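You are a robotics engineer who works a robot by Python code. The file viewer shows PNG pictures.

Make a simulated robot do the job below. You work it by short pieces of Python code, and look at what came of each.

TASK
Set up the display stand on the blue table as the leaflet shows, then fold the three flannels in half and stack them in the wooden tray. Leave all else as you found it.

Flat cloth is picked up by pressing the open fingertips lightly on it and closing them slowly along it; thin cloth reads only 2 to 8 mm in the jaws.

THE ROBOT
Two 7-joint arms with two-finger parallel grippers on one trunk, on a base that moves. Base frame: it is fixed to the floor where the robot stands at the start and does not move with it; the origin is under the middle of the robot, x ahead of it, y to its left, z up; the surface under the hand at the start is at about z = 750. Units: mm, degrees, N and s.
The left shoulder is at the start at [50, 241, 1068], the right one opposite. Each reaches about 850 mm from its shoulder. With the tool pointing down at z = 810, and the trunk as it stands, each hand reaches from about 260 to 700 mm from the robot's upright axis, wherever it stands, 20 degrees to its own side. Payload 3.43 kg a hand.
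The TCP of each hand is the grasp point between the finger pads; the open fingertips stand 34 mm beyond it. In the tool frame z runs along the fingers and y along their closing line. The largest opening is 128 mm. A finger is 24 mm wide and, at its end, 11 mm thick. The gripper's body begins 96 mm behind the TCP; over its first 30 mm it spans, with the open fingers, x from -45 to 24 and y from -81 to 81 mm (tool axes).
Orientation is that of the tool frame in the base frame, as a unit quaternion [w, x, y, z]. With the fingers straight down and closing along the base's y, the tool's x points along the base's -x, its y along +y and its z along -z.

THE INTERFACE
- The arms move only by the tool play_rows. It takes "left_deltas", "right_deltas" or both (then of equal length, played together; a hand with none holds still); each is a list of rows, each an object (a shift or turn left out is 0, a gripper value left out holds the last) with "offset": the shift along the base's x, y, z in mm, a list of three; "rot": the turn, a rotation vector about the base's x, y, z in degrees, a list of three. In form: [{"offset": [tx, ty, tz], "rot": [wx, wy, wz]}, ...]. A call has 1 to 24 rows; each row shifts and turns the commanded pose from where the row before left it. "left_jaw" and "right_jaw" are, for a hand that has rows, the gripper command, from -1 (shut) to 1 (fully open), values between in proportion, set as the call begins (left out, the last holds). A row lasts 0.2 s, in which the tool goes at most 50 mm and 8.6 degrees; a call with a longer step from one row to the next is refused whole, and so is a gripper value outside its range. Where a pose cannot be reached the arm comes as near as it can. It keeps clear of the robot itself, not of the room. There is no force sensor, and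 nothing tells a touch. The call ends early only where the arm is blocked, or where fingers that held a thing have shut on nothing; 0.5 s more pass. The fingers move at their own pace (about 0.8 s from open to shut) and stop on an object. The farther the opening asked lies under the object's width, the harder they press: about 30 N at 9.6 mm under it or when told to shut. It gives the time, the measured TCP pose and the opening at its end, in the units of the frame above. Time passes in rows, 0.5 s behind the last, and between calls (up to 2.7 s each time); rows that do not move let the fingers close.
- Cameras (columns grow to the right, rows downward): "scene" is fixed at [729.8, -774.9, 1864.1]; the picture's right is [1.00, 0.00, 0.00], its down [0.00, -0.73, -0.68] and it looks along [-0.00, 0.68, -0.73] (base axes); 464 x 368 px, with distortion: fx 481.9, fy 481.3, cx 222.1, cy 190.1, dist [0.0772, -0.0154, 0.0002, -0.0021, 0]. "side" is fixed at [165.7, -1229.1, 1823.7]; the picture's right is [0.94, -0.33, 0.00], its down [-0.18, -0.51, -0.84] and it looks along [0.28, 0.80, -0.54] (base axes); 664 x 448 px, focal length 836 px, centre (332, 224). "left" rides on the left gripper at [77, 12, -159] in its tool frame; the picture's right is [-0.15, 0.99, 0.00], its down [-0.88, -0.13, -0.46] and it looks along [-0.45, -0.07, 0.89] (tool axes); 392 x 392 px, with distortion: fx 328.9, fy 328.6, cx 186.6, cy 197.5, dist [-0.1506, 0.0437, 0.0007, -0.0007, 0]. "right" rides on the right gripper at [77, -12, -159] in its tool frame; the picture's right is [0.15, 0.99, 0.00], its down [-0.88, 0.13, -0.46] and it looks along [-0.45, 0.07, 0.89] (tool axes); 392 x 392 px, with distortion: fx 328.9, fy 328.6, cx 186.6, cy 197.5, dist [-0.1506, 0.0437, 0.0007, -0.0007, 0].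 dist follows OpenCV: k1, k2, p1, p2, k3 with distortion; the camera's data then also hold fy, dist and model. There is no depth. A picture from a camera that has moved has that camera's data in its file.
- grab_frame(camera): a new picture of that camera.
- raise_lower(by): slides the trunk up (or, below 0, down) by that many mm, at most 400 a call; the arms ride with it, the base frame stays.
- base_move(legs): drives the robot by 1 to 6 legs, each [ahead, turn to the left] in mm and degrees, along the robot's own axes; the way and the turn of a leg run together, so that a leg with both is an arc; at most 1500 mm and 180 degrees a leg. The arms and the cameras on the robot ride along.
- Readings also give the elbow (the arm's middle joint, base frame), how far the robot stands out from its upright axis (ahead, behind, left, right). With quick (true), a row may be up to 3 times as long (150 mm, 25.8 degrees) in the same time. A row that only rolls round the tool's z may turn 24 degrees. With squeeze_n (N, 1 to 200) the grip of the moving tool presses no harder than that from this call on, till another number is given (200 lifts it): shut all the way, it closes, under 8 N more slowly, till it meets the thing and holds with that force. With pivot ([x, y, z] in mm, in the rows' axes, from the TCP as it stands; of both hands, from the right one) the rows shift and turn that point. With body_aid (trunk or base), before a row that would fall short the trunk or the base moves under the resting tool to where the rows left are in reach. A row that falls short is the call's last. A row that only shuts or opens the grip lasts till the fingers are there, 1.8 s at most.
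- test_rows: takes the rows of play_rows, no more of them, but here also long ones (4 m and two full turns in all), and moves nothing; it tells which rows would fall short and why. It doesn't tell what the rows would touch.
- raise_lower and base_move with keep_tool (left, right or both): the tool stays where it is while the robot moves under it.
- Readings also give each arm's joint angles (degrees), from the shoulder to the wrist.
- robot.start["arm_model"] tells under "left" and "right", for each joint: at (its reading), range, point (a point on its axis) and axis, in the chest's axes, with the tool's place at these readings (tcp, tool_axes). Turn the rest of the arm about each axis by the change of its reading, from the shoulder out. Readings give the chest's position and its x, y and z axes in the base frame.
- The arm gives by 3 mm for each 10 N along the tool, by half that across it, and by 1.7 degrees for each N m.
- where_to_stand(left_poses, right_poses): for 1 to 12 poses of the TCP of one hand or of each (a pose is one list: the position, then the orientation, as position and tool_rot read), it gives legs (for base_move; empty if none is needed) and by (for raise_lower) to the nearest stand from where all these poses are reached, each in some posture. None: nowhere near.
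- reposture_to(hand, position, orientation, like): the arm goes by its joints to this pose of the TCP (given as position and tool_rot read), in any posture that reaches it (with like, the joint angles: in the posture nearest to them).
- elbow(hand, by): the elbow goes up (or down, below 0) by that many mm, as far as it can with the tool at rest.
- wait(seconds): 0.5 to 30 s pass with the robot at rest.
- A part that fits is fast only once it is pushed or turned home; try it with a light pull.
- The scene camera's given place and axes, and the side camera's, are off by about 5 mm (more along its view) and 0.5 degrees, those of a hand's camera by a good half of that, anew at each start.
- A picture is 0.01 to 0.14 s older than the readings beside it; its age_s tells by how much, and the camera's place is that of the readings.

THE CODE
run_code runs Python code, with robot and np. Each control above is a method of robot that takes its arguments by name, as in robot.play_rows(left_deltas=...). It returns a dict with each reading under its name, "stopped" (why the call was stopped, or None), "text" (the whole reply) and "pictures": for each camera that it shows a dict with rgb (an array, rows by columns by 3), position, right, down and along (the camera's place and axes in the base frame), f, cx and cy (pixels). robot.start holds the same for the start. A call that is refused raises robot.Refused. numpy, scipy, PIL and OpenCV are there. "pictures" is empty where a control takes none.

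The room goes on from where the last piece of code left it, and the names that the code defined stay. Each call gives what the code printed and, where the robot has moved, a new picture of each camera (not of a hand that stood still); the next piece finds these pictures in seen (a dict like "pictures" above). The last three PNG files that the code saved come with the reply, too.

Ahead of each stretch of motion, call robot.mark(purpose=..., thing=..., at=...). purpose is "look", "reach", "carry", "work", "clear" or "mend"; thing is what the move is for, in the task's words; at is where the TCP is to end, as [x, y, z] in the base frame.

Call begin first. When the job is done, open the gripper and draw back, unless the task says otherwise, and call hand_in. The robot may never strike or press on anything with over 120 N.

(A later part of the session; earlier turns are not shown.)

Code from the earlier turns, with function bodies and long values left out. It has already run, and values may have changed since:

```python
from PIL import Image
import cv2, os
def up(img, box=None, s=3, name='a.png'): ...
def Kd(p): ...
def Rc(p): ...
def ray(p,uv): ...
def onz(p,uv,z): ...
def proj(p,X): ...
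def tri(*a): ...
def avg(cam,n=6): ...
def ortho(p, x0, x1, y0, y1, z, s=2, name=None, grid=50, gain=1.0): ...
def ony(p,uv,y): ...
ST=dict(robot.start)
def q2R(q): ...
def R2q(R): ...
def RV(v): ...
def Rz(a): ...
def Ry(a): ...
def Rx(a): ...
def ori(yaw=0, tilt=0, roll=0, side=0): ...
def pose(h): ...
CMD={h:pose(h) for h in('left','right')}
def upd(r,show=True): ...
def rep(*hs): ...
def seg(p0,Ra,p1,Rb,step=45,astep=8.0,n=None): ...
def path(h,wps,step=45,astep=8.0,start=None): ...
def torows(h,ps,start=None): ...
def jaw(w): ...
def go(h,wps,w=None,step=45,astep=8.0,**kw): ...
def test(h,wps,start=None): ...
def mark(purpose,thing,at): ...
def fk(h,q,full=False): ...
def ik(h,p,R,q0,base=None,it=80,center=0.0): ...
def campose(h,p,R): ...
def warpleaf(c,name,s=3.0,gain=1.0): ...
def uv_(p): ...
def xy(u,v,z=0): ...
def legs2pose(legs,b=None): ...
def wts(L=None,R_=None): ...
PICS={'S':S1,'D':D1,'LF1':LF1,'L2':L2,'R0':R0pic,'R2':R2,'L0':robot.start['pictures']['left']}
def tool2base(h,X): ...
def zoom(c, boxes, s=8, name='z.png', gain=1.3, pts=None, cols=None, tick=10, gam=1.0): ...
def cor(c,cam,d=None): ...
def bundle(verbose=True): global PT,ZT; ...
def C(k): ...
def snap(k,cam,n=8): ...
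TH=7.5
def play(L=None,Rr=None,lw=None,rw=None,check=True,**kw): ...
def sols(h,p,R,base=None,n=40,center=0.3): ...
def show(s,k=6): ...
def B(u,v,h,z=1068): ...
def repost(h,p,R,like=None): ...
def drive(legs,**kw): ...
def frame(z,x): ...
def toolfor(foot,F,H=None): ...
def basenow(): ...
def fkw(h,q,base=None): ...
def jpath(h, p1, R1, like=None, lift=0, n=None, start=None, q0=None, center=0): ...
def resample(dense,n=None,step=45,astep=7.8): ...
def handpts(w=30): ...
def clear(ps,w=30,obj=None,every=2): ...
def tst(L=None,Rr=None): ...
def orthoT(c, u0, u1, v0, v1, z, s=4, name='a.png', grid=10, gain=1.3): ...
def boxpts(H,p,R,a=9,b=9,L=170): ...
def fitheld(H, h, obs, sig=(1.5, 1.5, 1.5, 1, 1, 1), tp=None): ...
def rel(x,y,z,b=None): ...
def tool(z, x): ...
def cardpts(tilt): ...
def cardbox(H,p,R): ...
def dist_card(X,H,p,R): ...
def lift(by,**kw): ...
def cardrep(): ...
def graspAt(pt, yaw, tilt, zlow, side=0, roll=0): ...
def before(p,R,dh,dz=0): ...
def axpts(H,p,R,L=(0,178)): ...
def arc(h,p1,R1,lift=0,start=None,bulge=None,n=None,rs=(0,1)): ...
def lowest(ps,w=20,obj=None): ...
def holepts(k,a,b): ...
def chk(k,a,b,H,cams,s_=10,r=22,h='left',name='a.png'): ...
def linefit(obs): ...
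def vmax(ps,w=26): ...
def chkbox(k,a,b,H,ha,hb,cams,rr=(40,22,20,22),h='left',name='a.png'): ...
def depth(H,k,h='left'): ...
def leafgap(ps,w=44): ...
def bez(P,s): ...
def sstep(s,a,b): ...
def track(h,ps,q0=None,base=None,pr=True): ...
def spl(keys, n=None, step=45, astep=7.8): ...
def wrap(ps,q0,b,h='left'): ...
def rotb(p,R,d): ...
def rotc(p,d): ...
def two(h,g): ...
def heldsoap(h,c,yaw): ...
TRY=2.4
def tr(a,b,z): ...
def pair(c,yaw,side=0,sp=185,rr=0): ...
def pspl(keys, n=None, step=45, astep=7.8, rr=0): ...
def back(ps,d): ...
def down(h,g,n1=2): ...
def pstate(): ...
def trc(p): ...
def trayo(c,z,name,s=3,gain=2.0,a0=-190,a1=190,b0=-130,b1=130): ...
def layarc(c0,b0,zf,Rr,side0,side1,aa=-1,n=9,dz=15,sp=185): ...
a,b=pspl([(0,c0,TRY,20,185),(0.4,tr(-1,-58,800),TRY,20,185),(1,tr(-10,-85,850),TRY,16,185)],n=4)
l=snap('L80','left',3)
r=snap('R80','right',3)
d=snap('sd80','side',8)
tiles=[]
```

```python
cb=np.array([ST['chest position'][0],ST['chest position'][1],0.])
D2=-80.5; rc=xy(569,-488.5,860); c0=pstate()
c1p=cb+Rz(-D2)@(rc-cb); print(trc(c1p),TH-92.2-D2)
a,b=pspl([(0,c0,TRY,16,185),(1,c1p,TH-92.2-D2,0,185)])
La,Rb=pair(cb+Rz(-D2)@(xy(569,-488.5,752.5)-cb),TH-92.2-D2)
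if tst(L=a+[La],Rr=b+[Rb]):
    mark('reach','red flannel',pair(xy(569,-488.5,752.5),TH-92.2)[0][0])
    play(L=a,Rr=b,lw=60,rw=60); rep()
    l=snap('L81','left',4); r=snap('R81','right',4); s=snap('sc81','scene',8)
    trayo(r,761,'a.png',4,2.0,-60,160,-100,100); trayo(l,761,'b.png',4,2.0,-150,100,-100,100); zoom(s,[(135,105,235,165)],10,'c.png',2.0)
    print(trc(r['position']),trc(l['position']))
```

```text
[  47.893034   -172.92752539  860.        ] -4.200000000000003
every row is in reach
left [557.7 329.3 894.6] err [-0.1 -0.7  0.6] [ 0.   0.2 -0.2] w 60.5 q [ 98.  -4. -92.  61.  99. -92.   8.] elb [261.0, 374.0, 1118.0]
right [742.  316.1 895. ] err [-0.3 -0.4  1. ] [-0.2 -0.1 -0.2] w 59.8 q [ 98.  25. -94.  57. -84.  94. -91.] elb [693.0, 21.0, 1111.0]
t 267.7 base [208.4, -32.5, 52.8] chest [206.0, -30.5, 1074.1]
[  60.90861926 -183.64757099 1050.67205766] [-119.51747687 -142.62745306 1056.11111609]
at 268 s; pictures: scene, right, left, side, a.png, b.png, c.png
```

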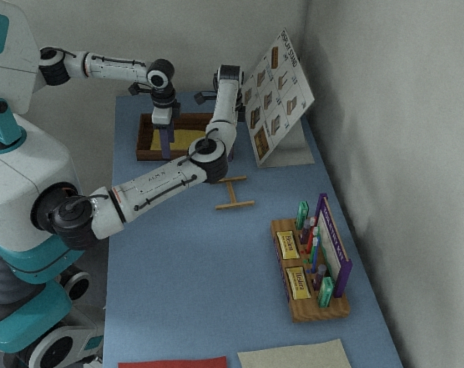

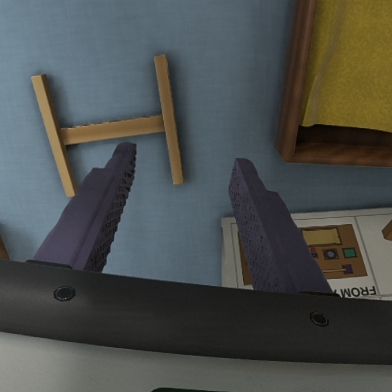

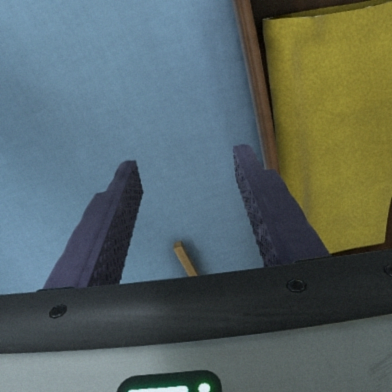

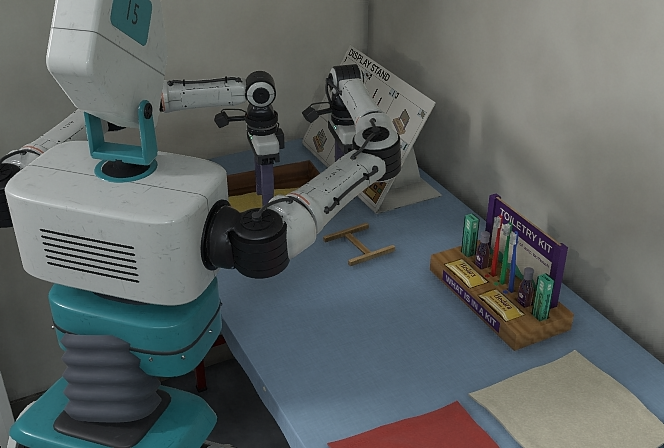

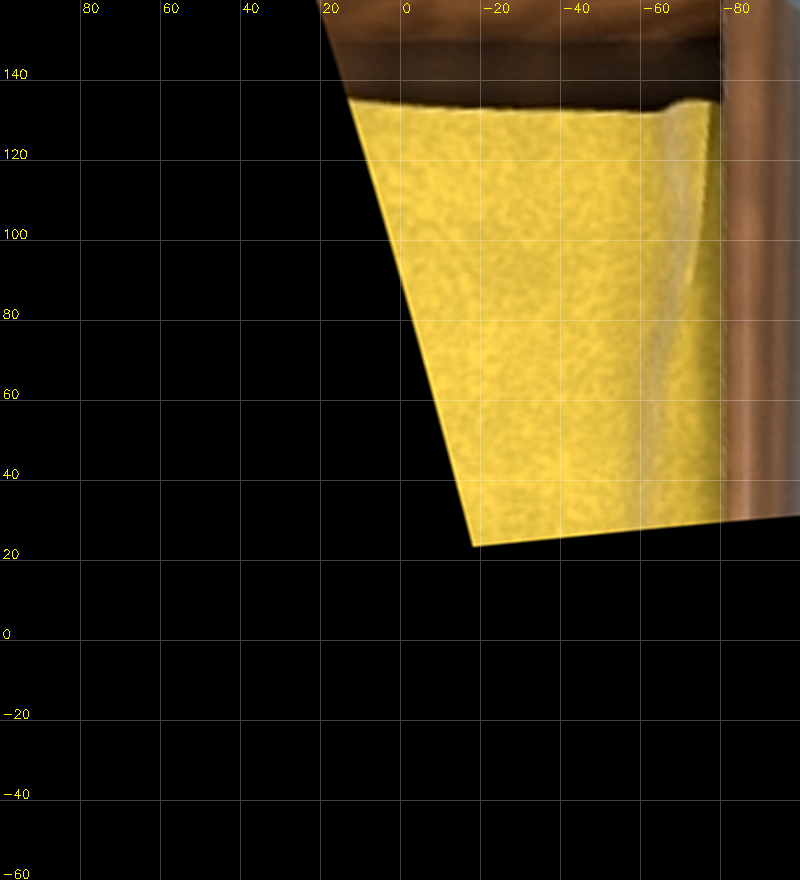

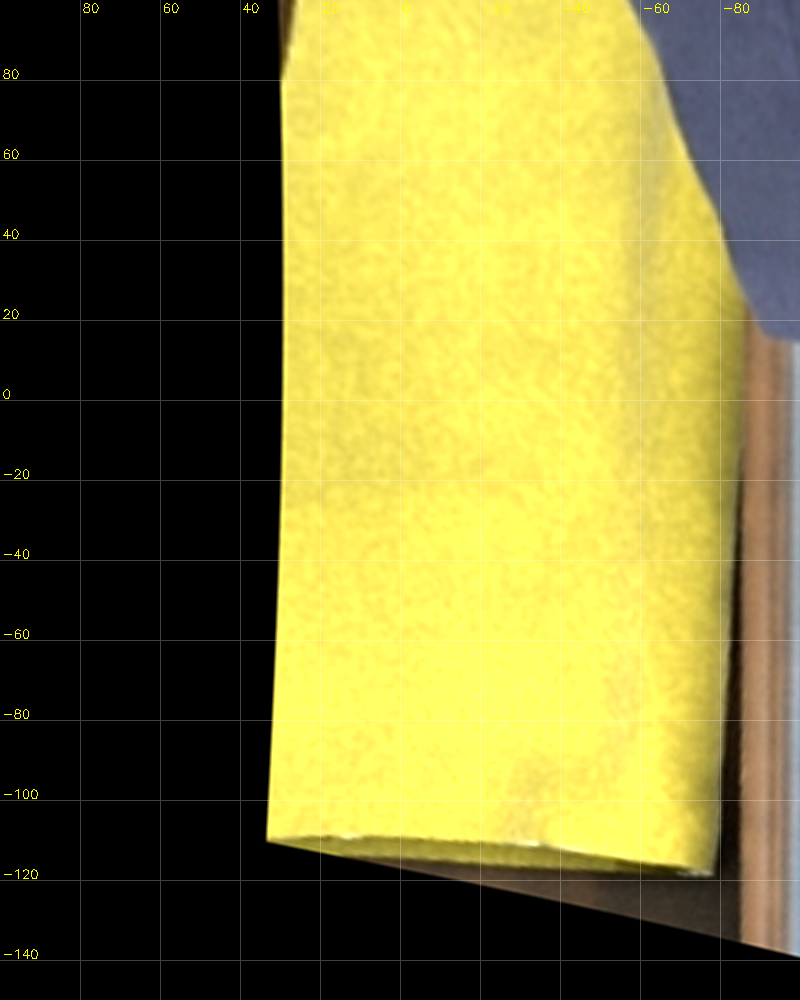

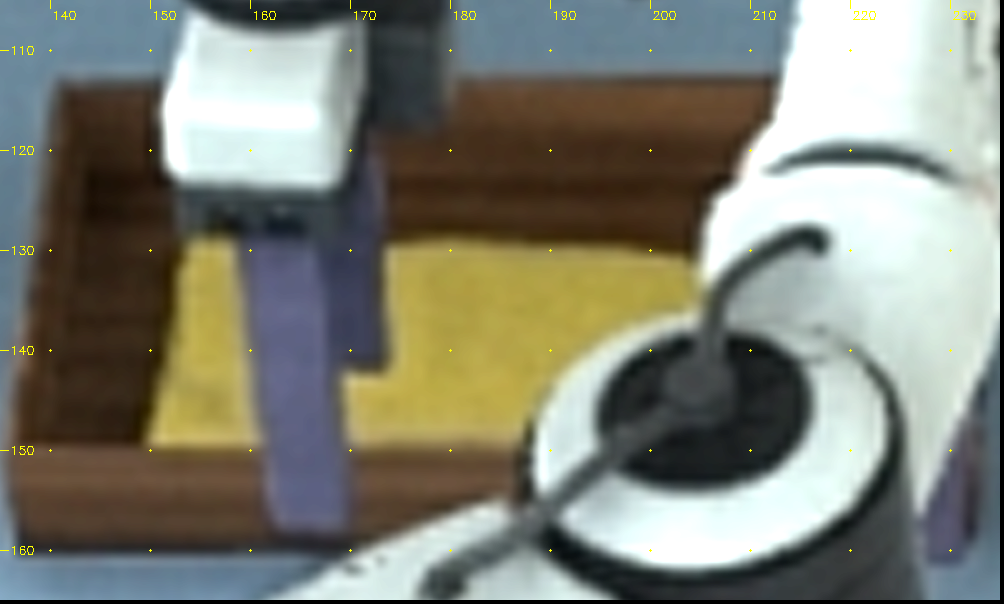

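```python
drive([[0,-81.0]]); rep()
l=snap('L82','left',6); r=snap('R82','right',6)
print(uv_(pstate()))
orthoT(l,410,730,-640,-330,755,3,'a.png',20); orthoT(r,410,730,-640,-330,755,3,'b.png',20)
```

```text
base [206.7, -27.9, -29.3] uv [201. -55.] rel -36.8 chest [205.9, -30.5, 1074.1] out [670.0, 280.0, 300.0, 420.0]
left [ 612.9 -326.4  894.6] err [0. 0. 0.] [0. 0. 0.] w 60.5 q [ 98.  -4. -92.  62.  98. -92.   8.] elb [614.0, -26.0, 1118.0]
right [ 626.4 -510.9  894.1] err [0. 0. 0.] [0. 0. 0.] w 59.8 q [ 97.  25. -94.  57. -84.  94. -91.] elb [327.0, -505.0, 1110.0]
t 271.8 base [206.7, -27.9, -29.3] chest [205.9, -30.5, 1074.1]
[ 559.7565124  -495.90569453]
at 272 s; pictures: scene, right, left, side, a.png, b.png
```

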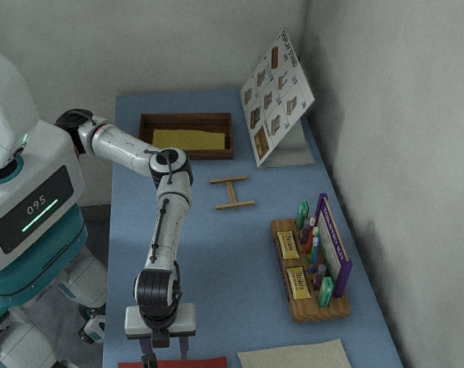

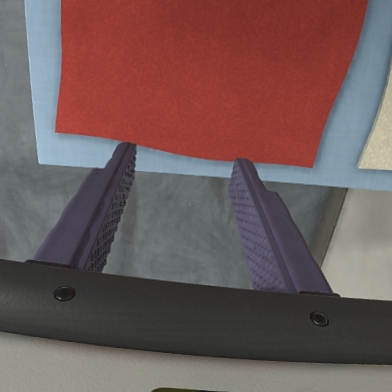

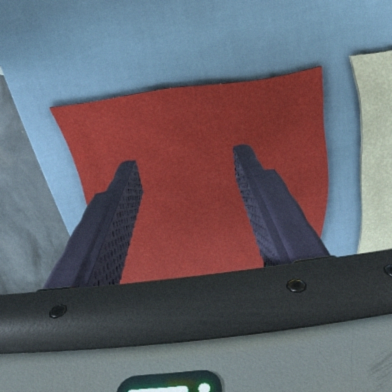

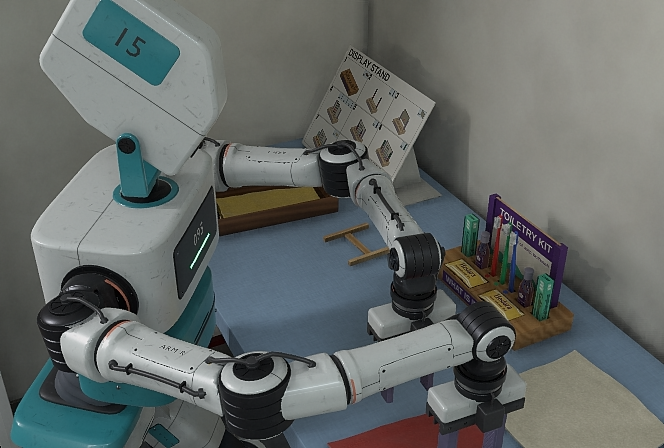

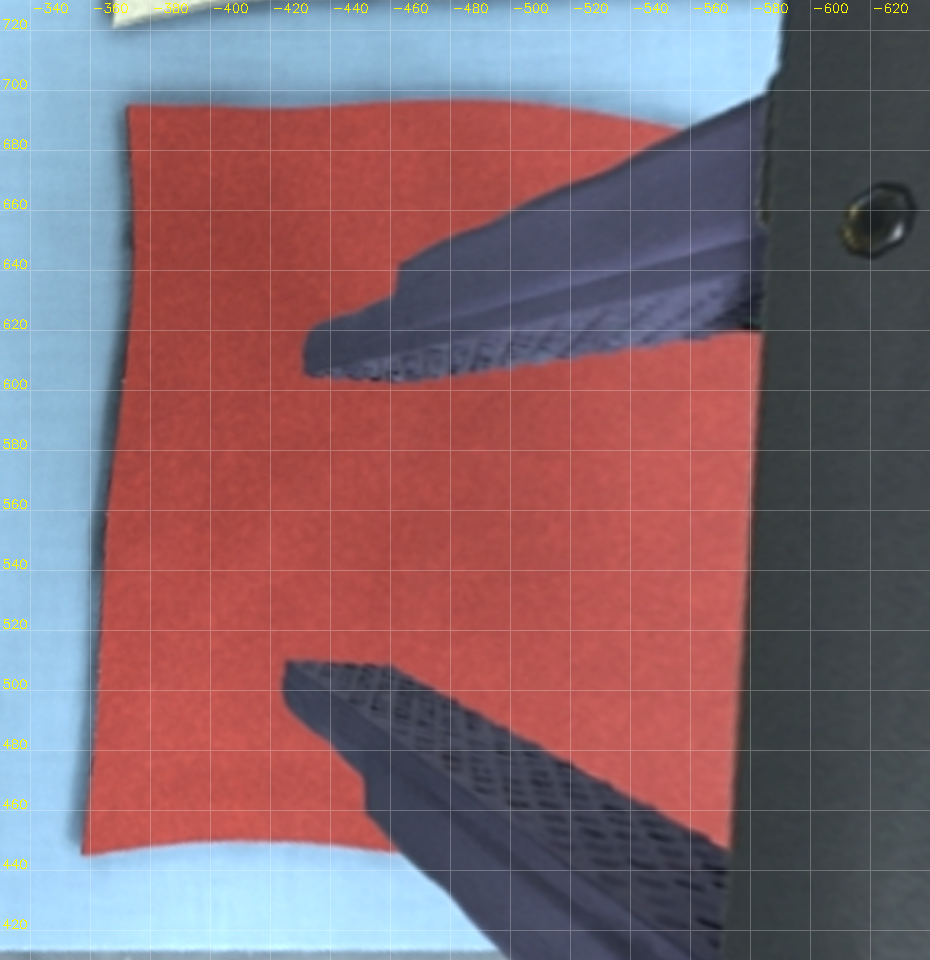

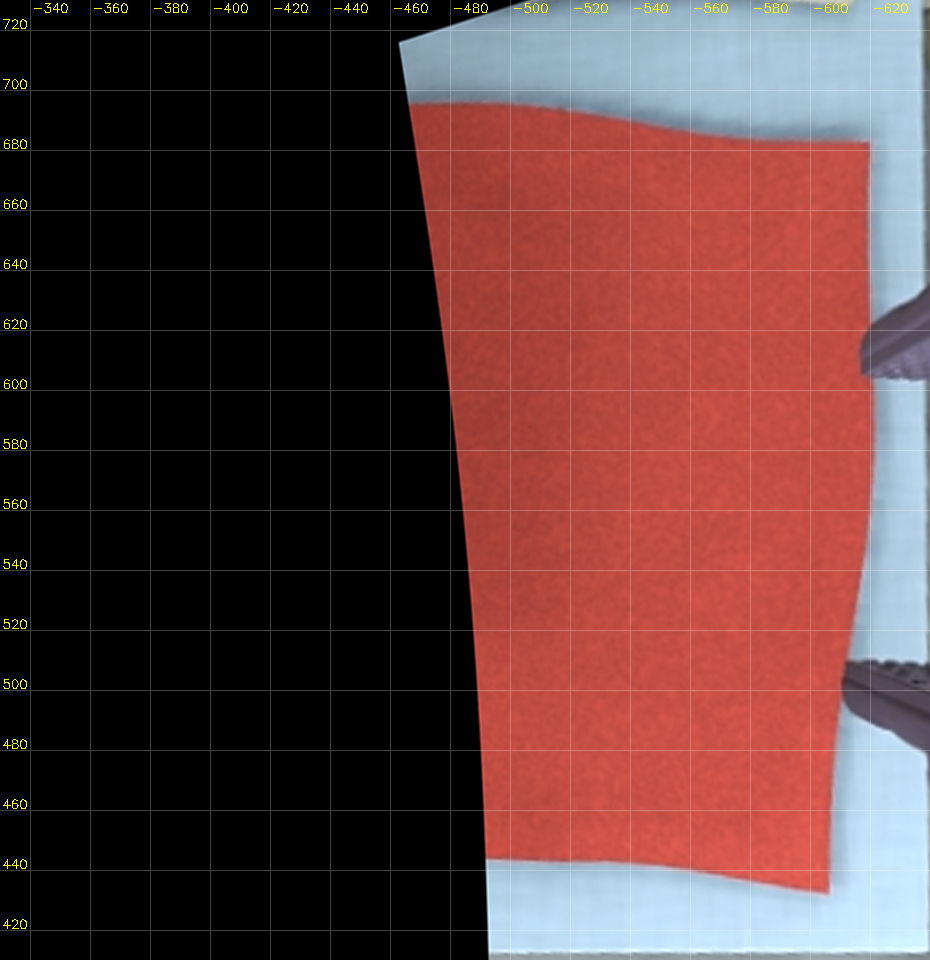

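```python
YR=TH-93.2
Lr,Rr_=pair(xy(572.5,-490.3,752.5),YR)
mark('reach','red flannel',Lr[0])
play(L=down('left',Lr,3),Rr=down('right',Rr_,3)); rep()
e=[pose(h)[0][2]-CMD[h][0][2] for h in ('left','right')]
if min(e)>0.7:
    mark('work','red flannel',CMD['left'][0])
    play(L=[CMD['left']]*8,Rr=[CMD['right']]*8,lw=0,rw=0,squeeze_n=7); rep()
    l=snap('L83','left',4); r=snap('R83','right',4)
    orthoT(l,440,700,-500,-340,755,3,'a.png',20); orthoT(r,440,700,-640,-480,755,3,'b.png',20)
```

```text
left [ 624.8 -319.4  788.1] err [ 0.1 -0.3  1.6] [ 0.1 -0.1  0.2] w 60.5 q [ 88.  -2. -98.  62.  92. -83.   8.] elb [621.0, -22.0, 1063.0]
right [ 638.2 -503.4  788.3] err [-0.3  0.2  1.8] [-0.1 -0.2  0.2] w 59.8 q [ 87.  23. -96.  54. -88.  83. -92.] elb [339.0, -497.0, 1060.0]
t 273.2 base [206.7, -27.8, -29.3] chest [205.5, -30.0, 1075.5]
left [ 624.2 -319.7  788.6] err [-0.5 -0.6  2.1] [-0.2 -0.  -0. ] w 9.4 q [ 88.  -2. -97.  62.  92. -83.   8.] elb [622.0, -21.0, 1062.0]
right [ 638.8 -503.2  788.7] err [0.3 0.4 2.2] [ 0.2 -0.2  0.2] w 7.7 q [ 87.  23. -96.  54. -88.  83. -92.] elb [340.0, -496.0, 1059.0]
t 279.2 base [206.7, -27.9, -29.3] chest [205.6, -30.0, 1075.4]
at 281 s; pictures: scene, right, left, side, a.png, b.png
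```

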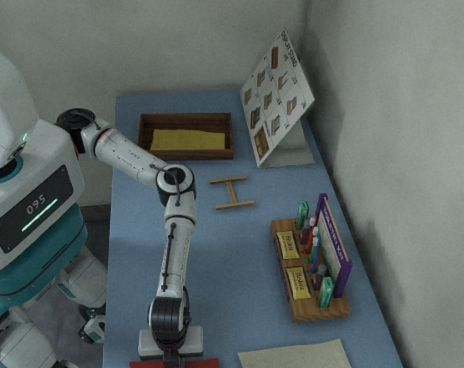

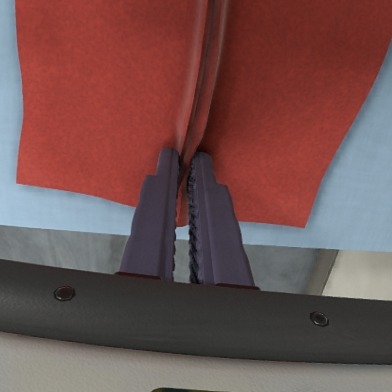

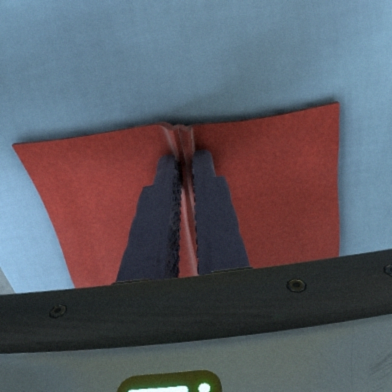

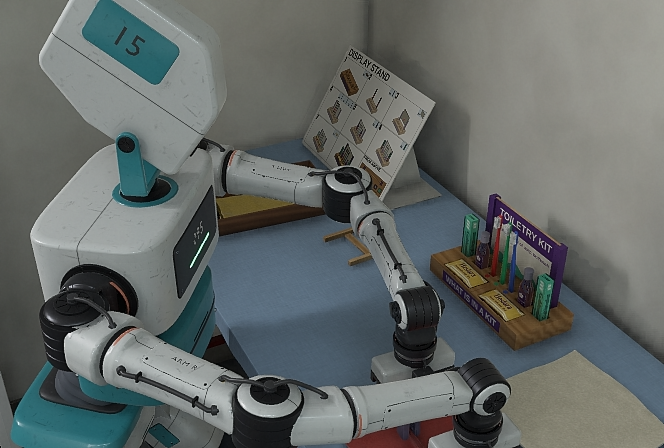

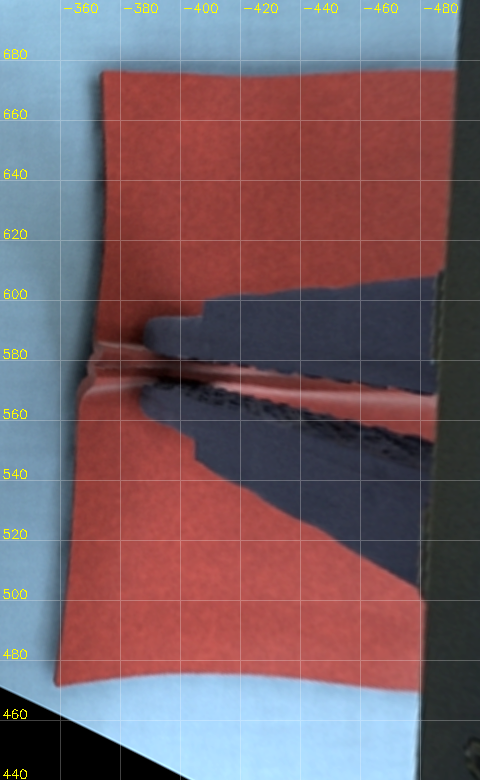

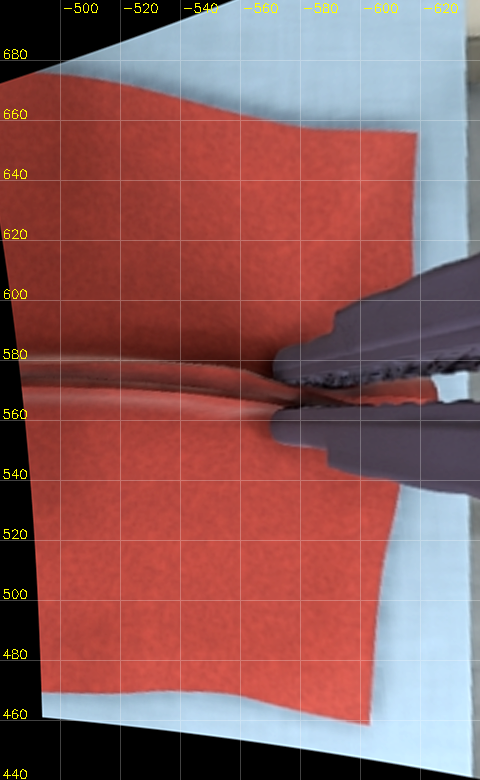

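```python
cb=np.array([ST['chest position'][0],ST['chest position'][1],0.]); D=82.0
c0=pstate(); cm=cb+Rz(-D)@(tr(-15,-165,927)-cb); print(uv_(cm),TRY-D-TH)
a,b=pspl([(0,c0,YR,0,185),(0.35,c0+[0,0,65],YR,2,185),(0.7,c0*0.6+cm*0.4+[0,0,65],YR+3,14,185),(1,cm,TRY-D,28,185)],step=30)
print(len(a))
mark('work','red flannel',a[-1][0])
play(L=a,Rr=b,lw=0,rw=0,squeeze_n=15); rep()
if min(ST['left_gripper_width'],ST['right_gripper_width'])>3:
    mark('carry','red flannel',tr(-3,-30,780)+[0,0,27])
    drive([[0,82.2]]); rep()
    print(trc(pstate()))
    snap('L84','left',1); l=snap('L84','left',3); r=snap('R84','right',3); s=snap('sc84','scene',6)
    zoom([l,s],[(120,80,230,190),(120,115,240,175)],8,'c.png',1.6)
```

```text
[ 561.7558503  -434.75904396] -87.1
7
left [ 582.  -269.3  956.6] err [ 0.7  0.3 -0.4] [-0.2 -0.3  0.1] w 7.3 q [ 113.   -4.  -96.   88.   91. -101.   38.] elb [597.0, -16.0, 1191.0]
right [ 613.9 -451.6  957.1] err [-0.8 -0.   0.1] [ 0.1  0.1 -0.1] w 5.6 q [ 98.  47. -84.  97. -89.  74. -79.] elb [224.0, -561.0, 1106.0]
t 283.2 base [206.7, -27.9, -29.3] chest [206.2, -30.4, 1073.8]
base [204.6, -32.2, 53.2] uv [199. -59.] rel 45.7 chest [206.0, -30.5, 1073.9] out [590.0, 280.0, 300.0, 520.0]
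left [492.8 310.3 957. ] err [0. 0. 0.] [0. 0. 0.] w 7.3 q [ 113.   -4.  -96.   88.   91. -101.   38.] elb [244.0, 359.0, 1190.0]
right [677.4 318.7 956.6] err [0. 0. 0.] [0. 0. 0.] w 5.9 q [ 97.  47. -84.  97. -89.  73. -79.] elb [734.0, -84.0, 1105.0]
t 287.5 base [204.6, -32.2, 53.2] chest [206.0, -30.5, 1073.9]
[ -17.49691019 -162.95940042  926.78339474]
at 289 s; pictures: scene, right, left, side, c.png
```

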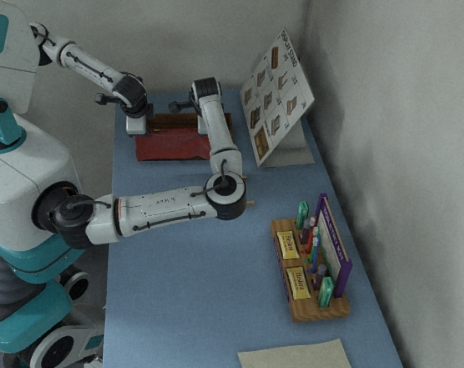

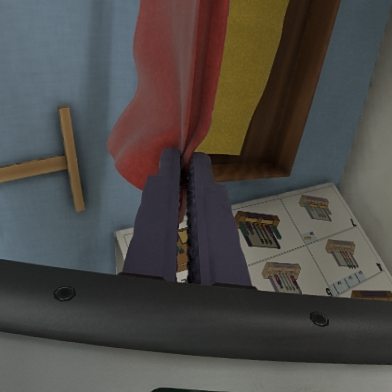

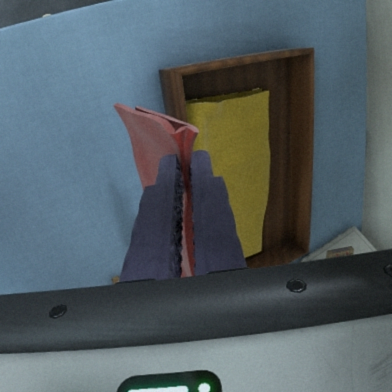

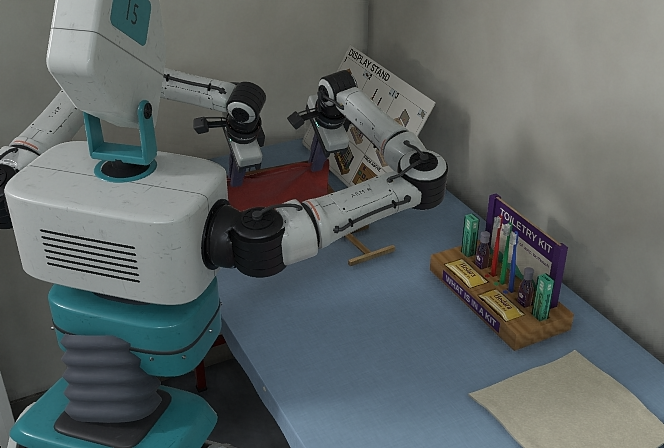

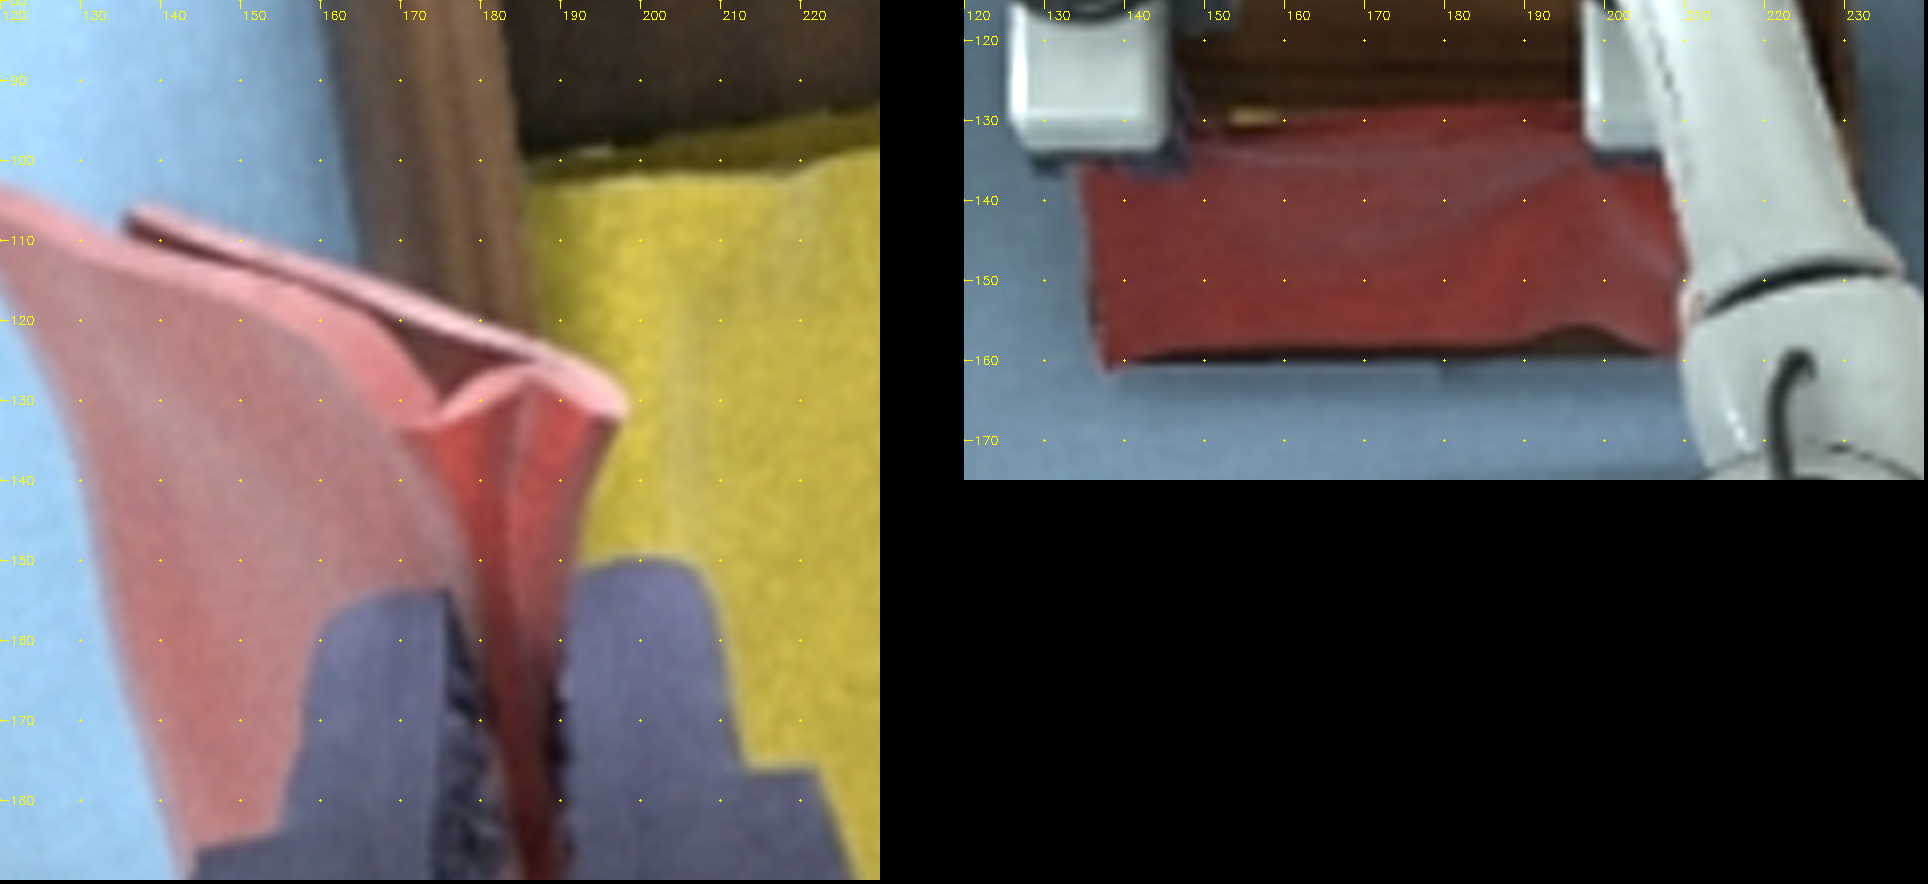

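```python
c0=pstate(); R_=CMD['left'][1]; y0=np.degrees(np.arctan2(-R_[1,0],-R_[0,0])); print(y0)
a,b=pspl([(0,c0,y0,28,185),(0.45,tr(-3,-55,922),TRY,37,187),(0.82,tr(5,52,897),TRY,46,188),(1,tr(7,70,871),TRY,46,188)],step=30)
print(len(a))
play(L=a,Rr=b); rep()
snap('L85','left',1); l=snap('L85','left',3); r=snap('R85','right',3); s=snap('sc85','scene',6)
zoom([l,r],[(40,60,240,260),(40,30,240,230)],4.5,'c.png',1.8); zoom(s,[(135,90,235,150)],10,'a.png',1.8)
```

```text
3.029579377560662
9
left [506.7 536.1 894.2] err [ 0.5  0.2 -0.4] [ 0.2  0.  -0.1] w 7.3 q [ 104.    3. -115.   72.   67.  -86.   21.] elb [226.0, 395.0, 1141.0]
right [693.4 543.6 894.6] err [-0.6 -0.1 -0. ] [0.1 0.  0.5] w 5.9 q [  85.   14.  -80.   46.  -92.   47. -101.] elb [655.0, 77.0, 1048.0]
t 291.0 base [204.6, -32.2, 53.3] chest [206.0, -30.6, 1073.8]
at 294 s; pictures: scene, right, left, side, c.png, a.png
```

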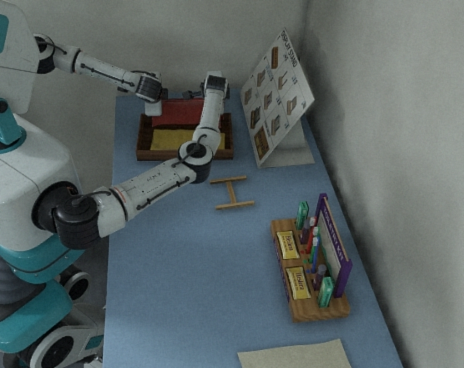

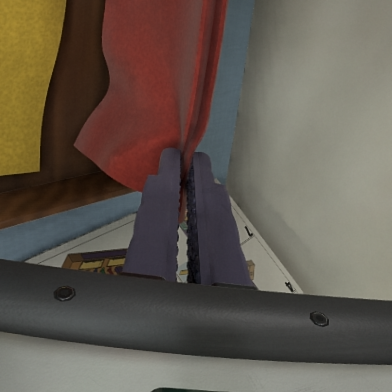

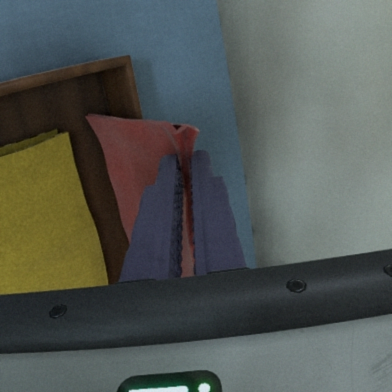

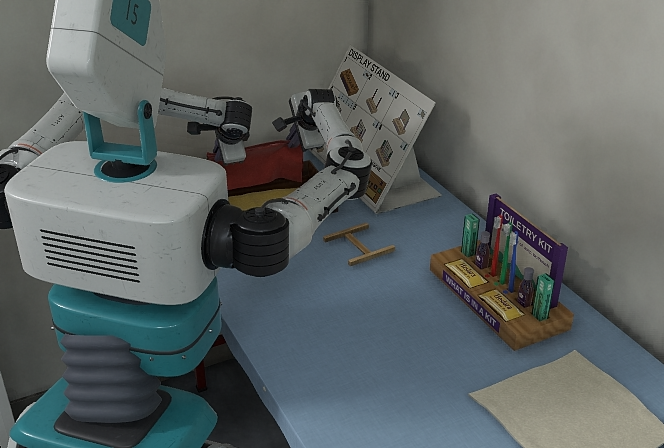

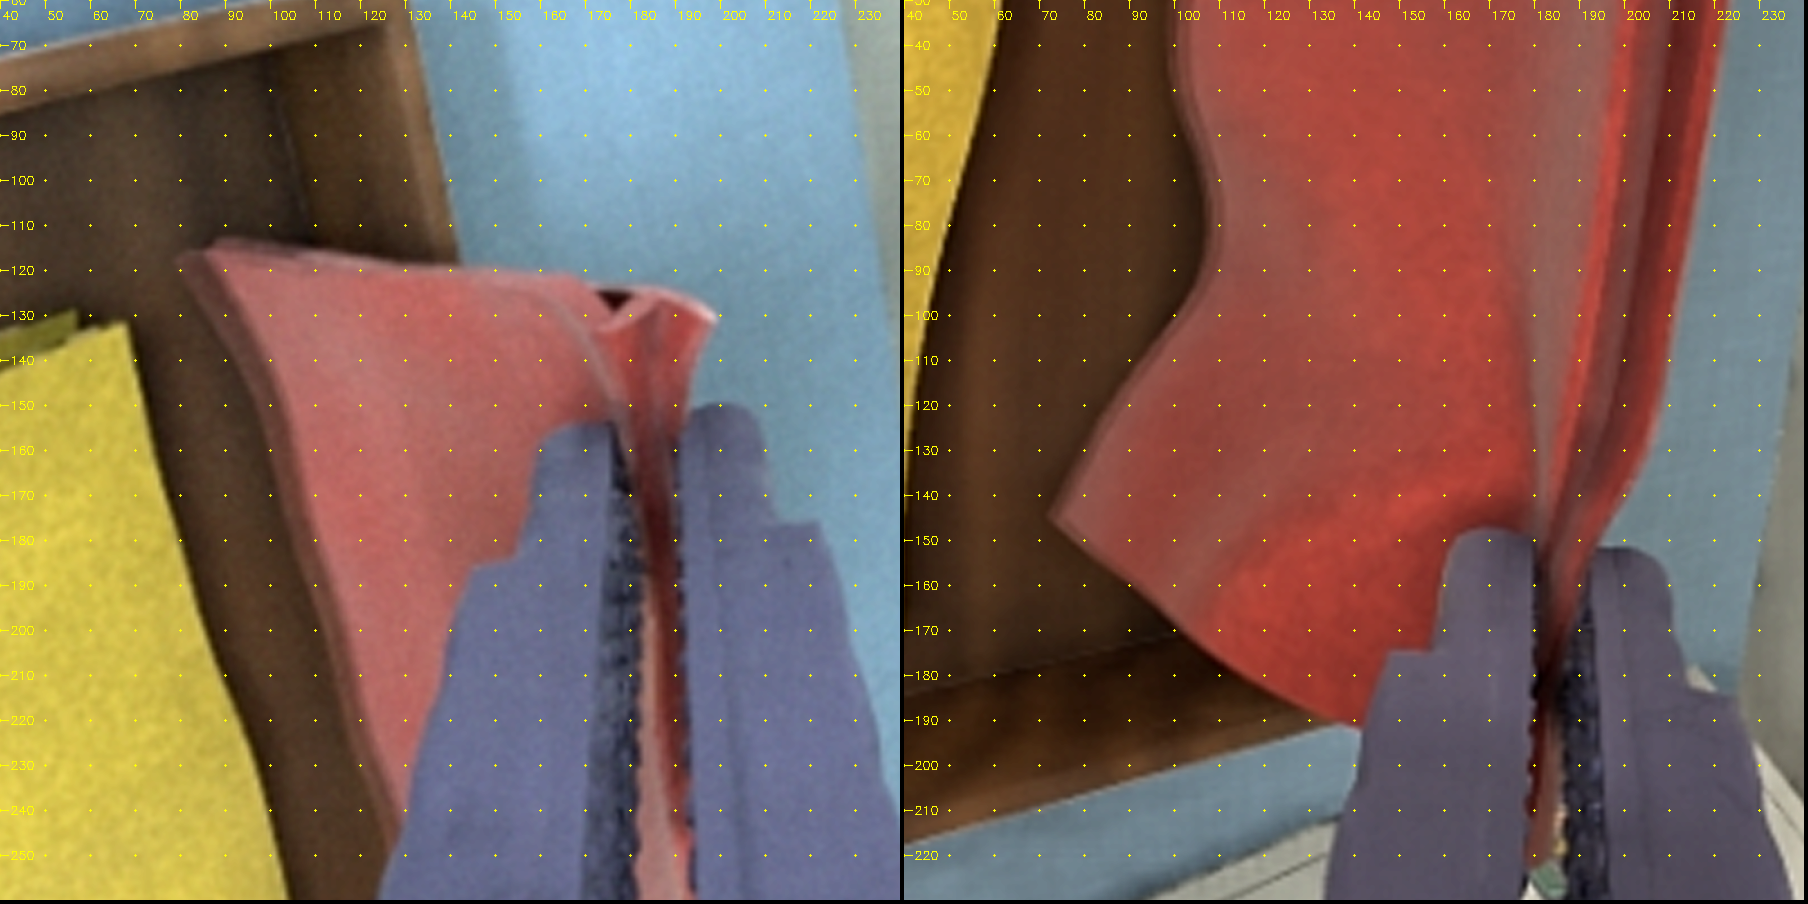

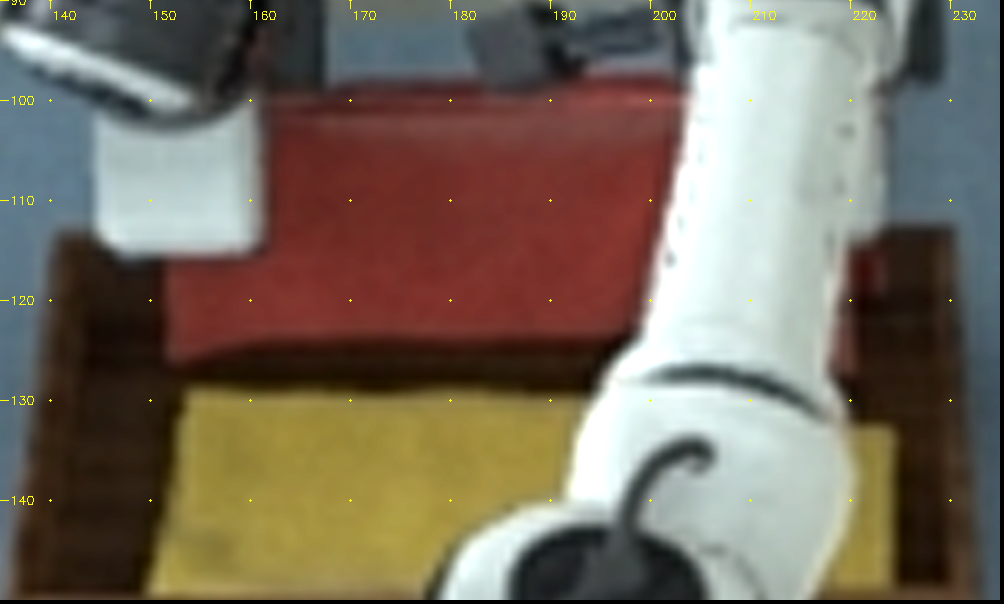

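```python
l=C('L85'); r=C('R85'); s=C('sc85')
for X,e in (tri((l,(85.5,115.5)),(s,(151.7,126.3))),tri((r,(73.5,145)),(s,(220.5,127.2)))): print(trc(X).round(),e)
for z in (760,766,772): print(z,trc(onz(l,(85.5,115.5),z)).round(),trc(onz(l,(118,200),z)).round(),trc(onz(r,(102,45),z)).round(),trc(onz(r,(109,80),z)).round(),trc(onz(r,(73.5,145),z)).round(),'sc',trc(onz(s,(180,124),z)).round())
print(trc(onz(l,(68,132),763)).round(),trc(onz(s,(153.5,129),763)).round())
```

```text
[-119.   67.  762.] [2.0, 2.0]
[122.  57. 760.] [0.8, 0.8]
760 [-117.   69.  760.] [-32.  78. 760.] [ 41.  79. 760.] [ 68.  88. 760.] [121.  56. 760.] sc [-21.  78. 760.]
766 [-118.   66.  766.] [-35.  75. 766.] [ 41.  75. 766.] [ 67.  83. 766.] [119.  53. 766.] sc [-21.  71. 766.]
772 [-119.   63.  772.] [-38.  71. 772.] [ 40.  71. 772.] [ 66.  79. 772.] [116.  50. 772.] sc [-20.  64. 772.]
[-109.   48.  763.] [-113.   49.  763.]
at 294 s; pictures: none, as the robot has not moved
```

```python
c0=pstate()
ks=[(0,c0,TRY,46,188),(0.14,tr(7,50,865),TRY,45,188),(0.38,tr(7,19,852),TRY,42,188),(0.62,tr(7,-9,828),TRY,36,188),(0.82,tr(7,-29,803),TRY,28,188),(1,tr(7,-44,779),TRY,21,188)]
a,b=pspl(ks,n=10)
mark('carry','red flannel',a[-1][0])
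play(L=a,Rr=b); rep()
l=snap('L86','left',3); r=snap('R86','right',3)
Image.fromarray(np.clip(cv2.resize(np.hstack([l['rgb'],r['rgb']]),None,fx=2,fy=2,interpolation=cv2.INTER_CUBIC)*1.6,0,255).astype(np.uint8)).save('a.png')
trayo(l,766,'b.png',5,2.0,-150,0,-100,100); trayo(r,766,'c.png',5,2.0,10,160,-100,100)
```

```text
left [511.  434.2 811.5] err [ 0.6 -0.   0.8] [0.2 0.  0. ] w 7.3 q [  96.    4. -107.   73.   80.  -83.   20.] elb [227.0, 402.0, 1101.0]
right [697.8 442.5 811. ] err [-0.5  0.4  0.3] [-0.  -0.   0.2] w 5.9 q [ 85.  18. -88.  53. -92.  66. -95.] elb [671.0, 59.0, 1047.0]
t 296.0 base [204.6, -32.2, 53.3] chest [206.0, -30.5, 1074.3]
at 296 s; pictures: scene, right, left, side, a.png, b.png, c.png
```

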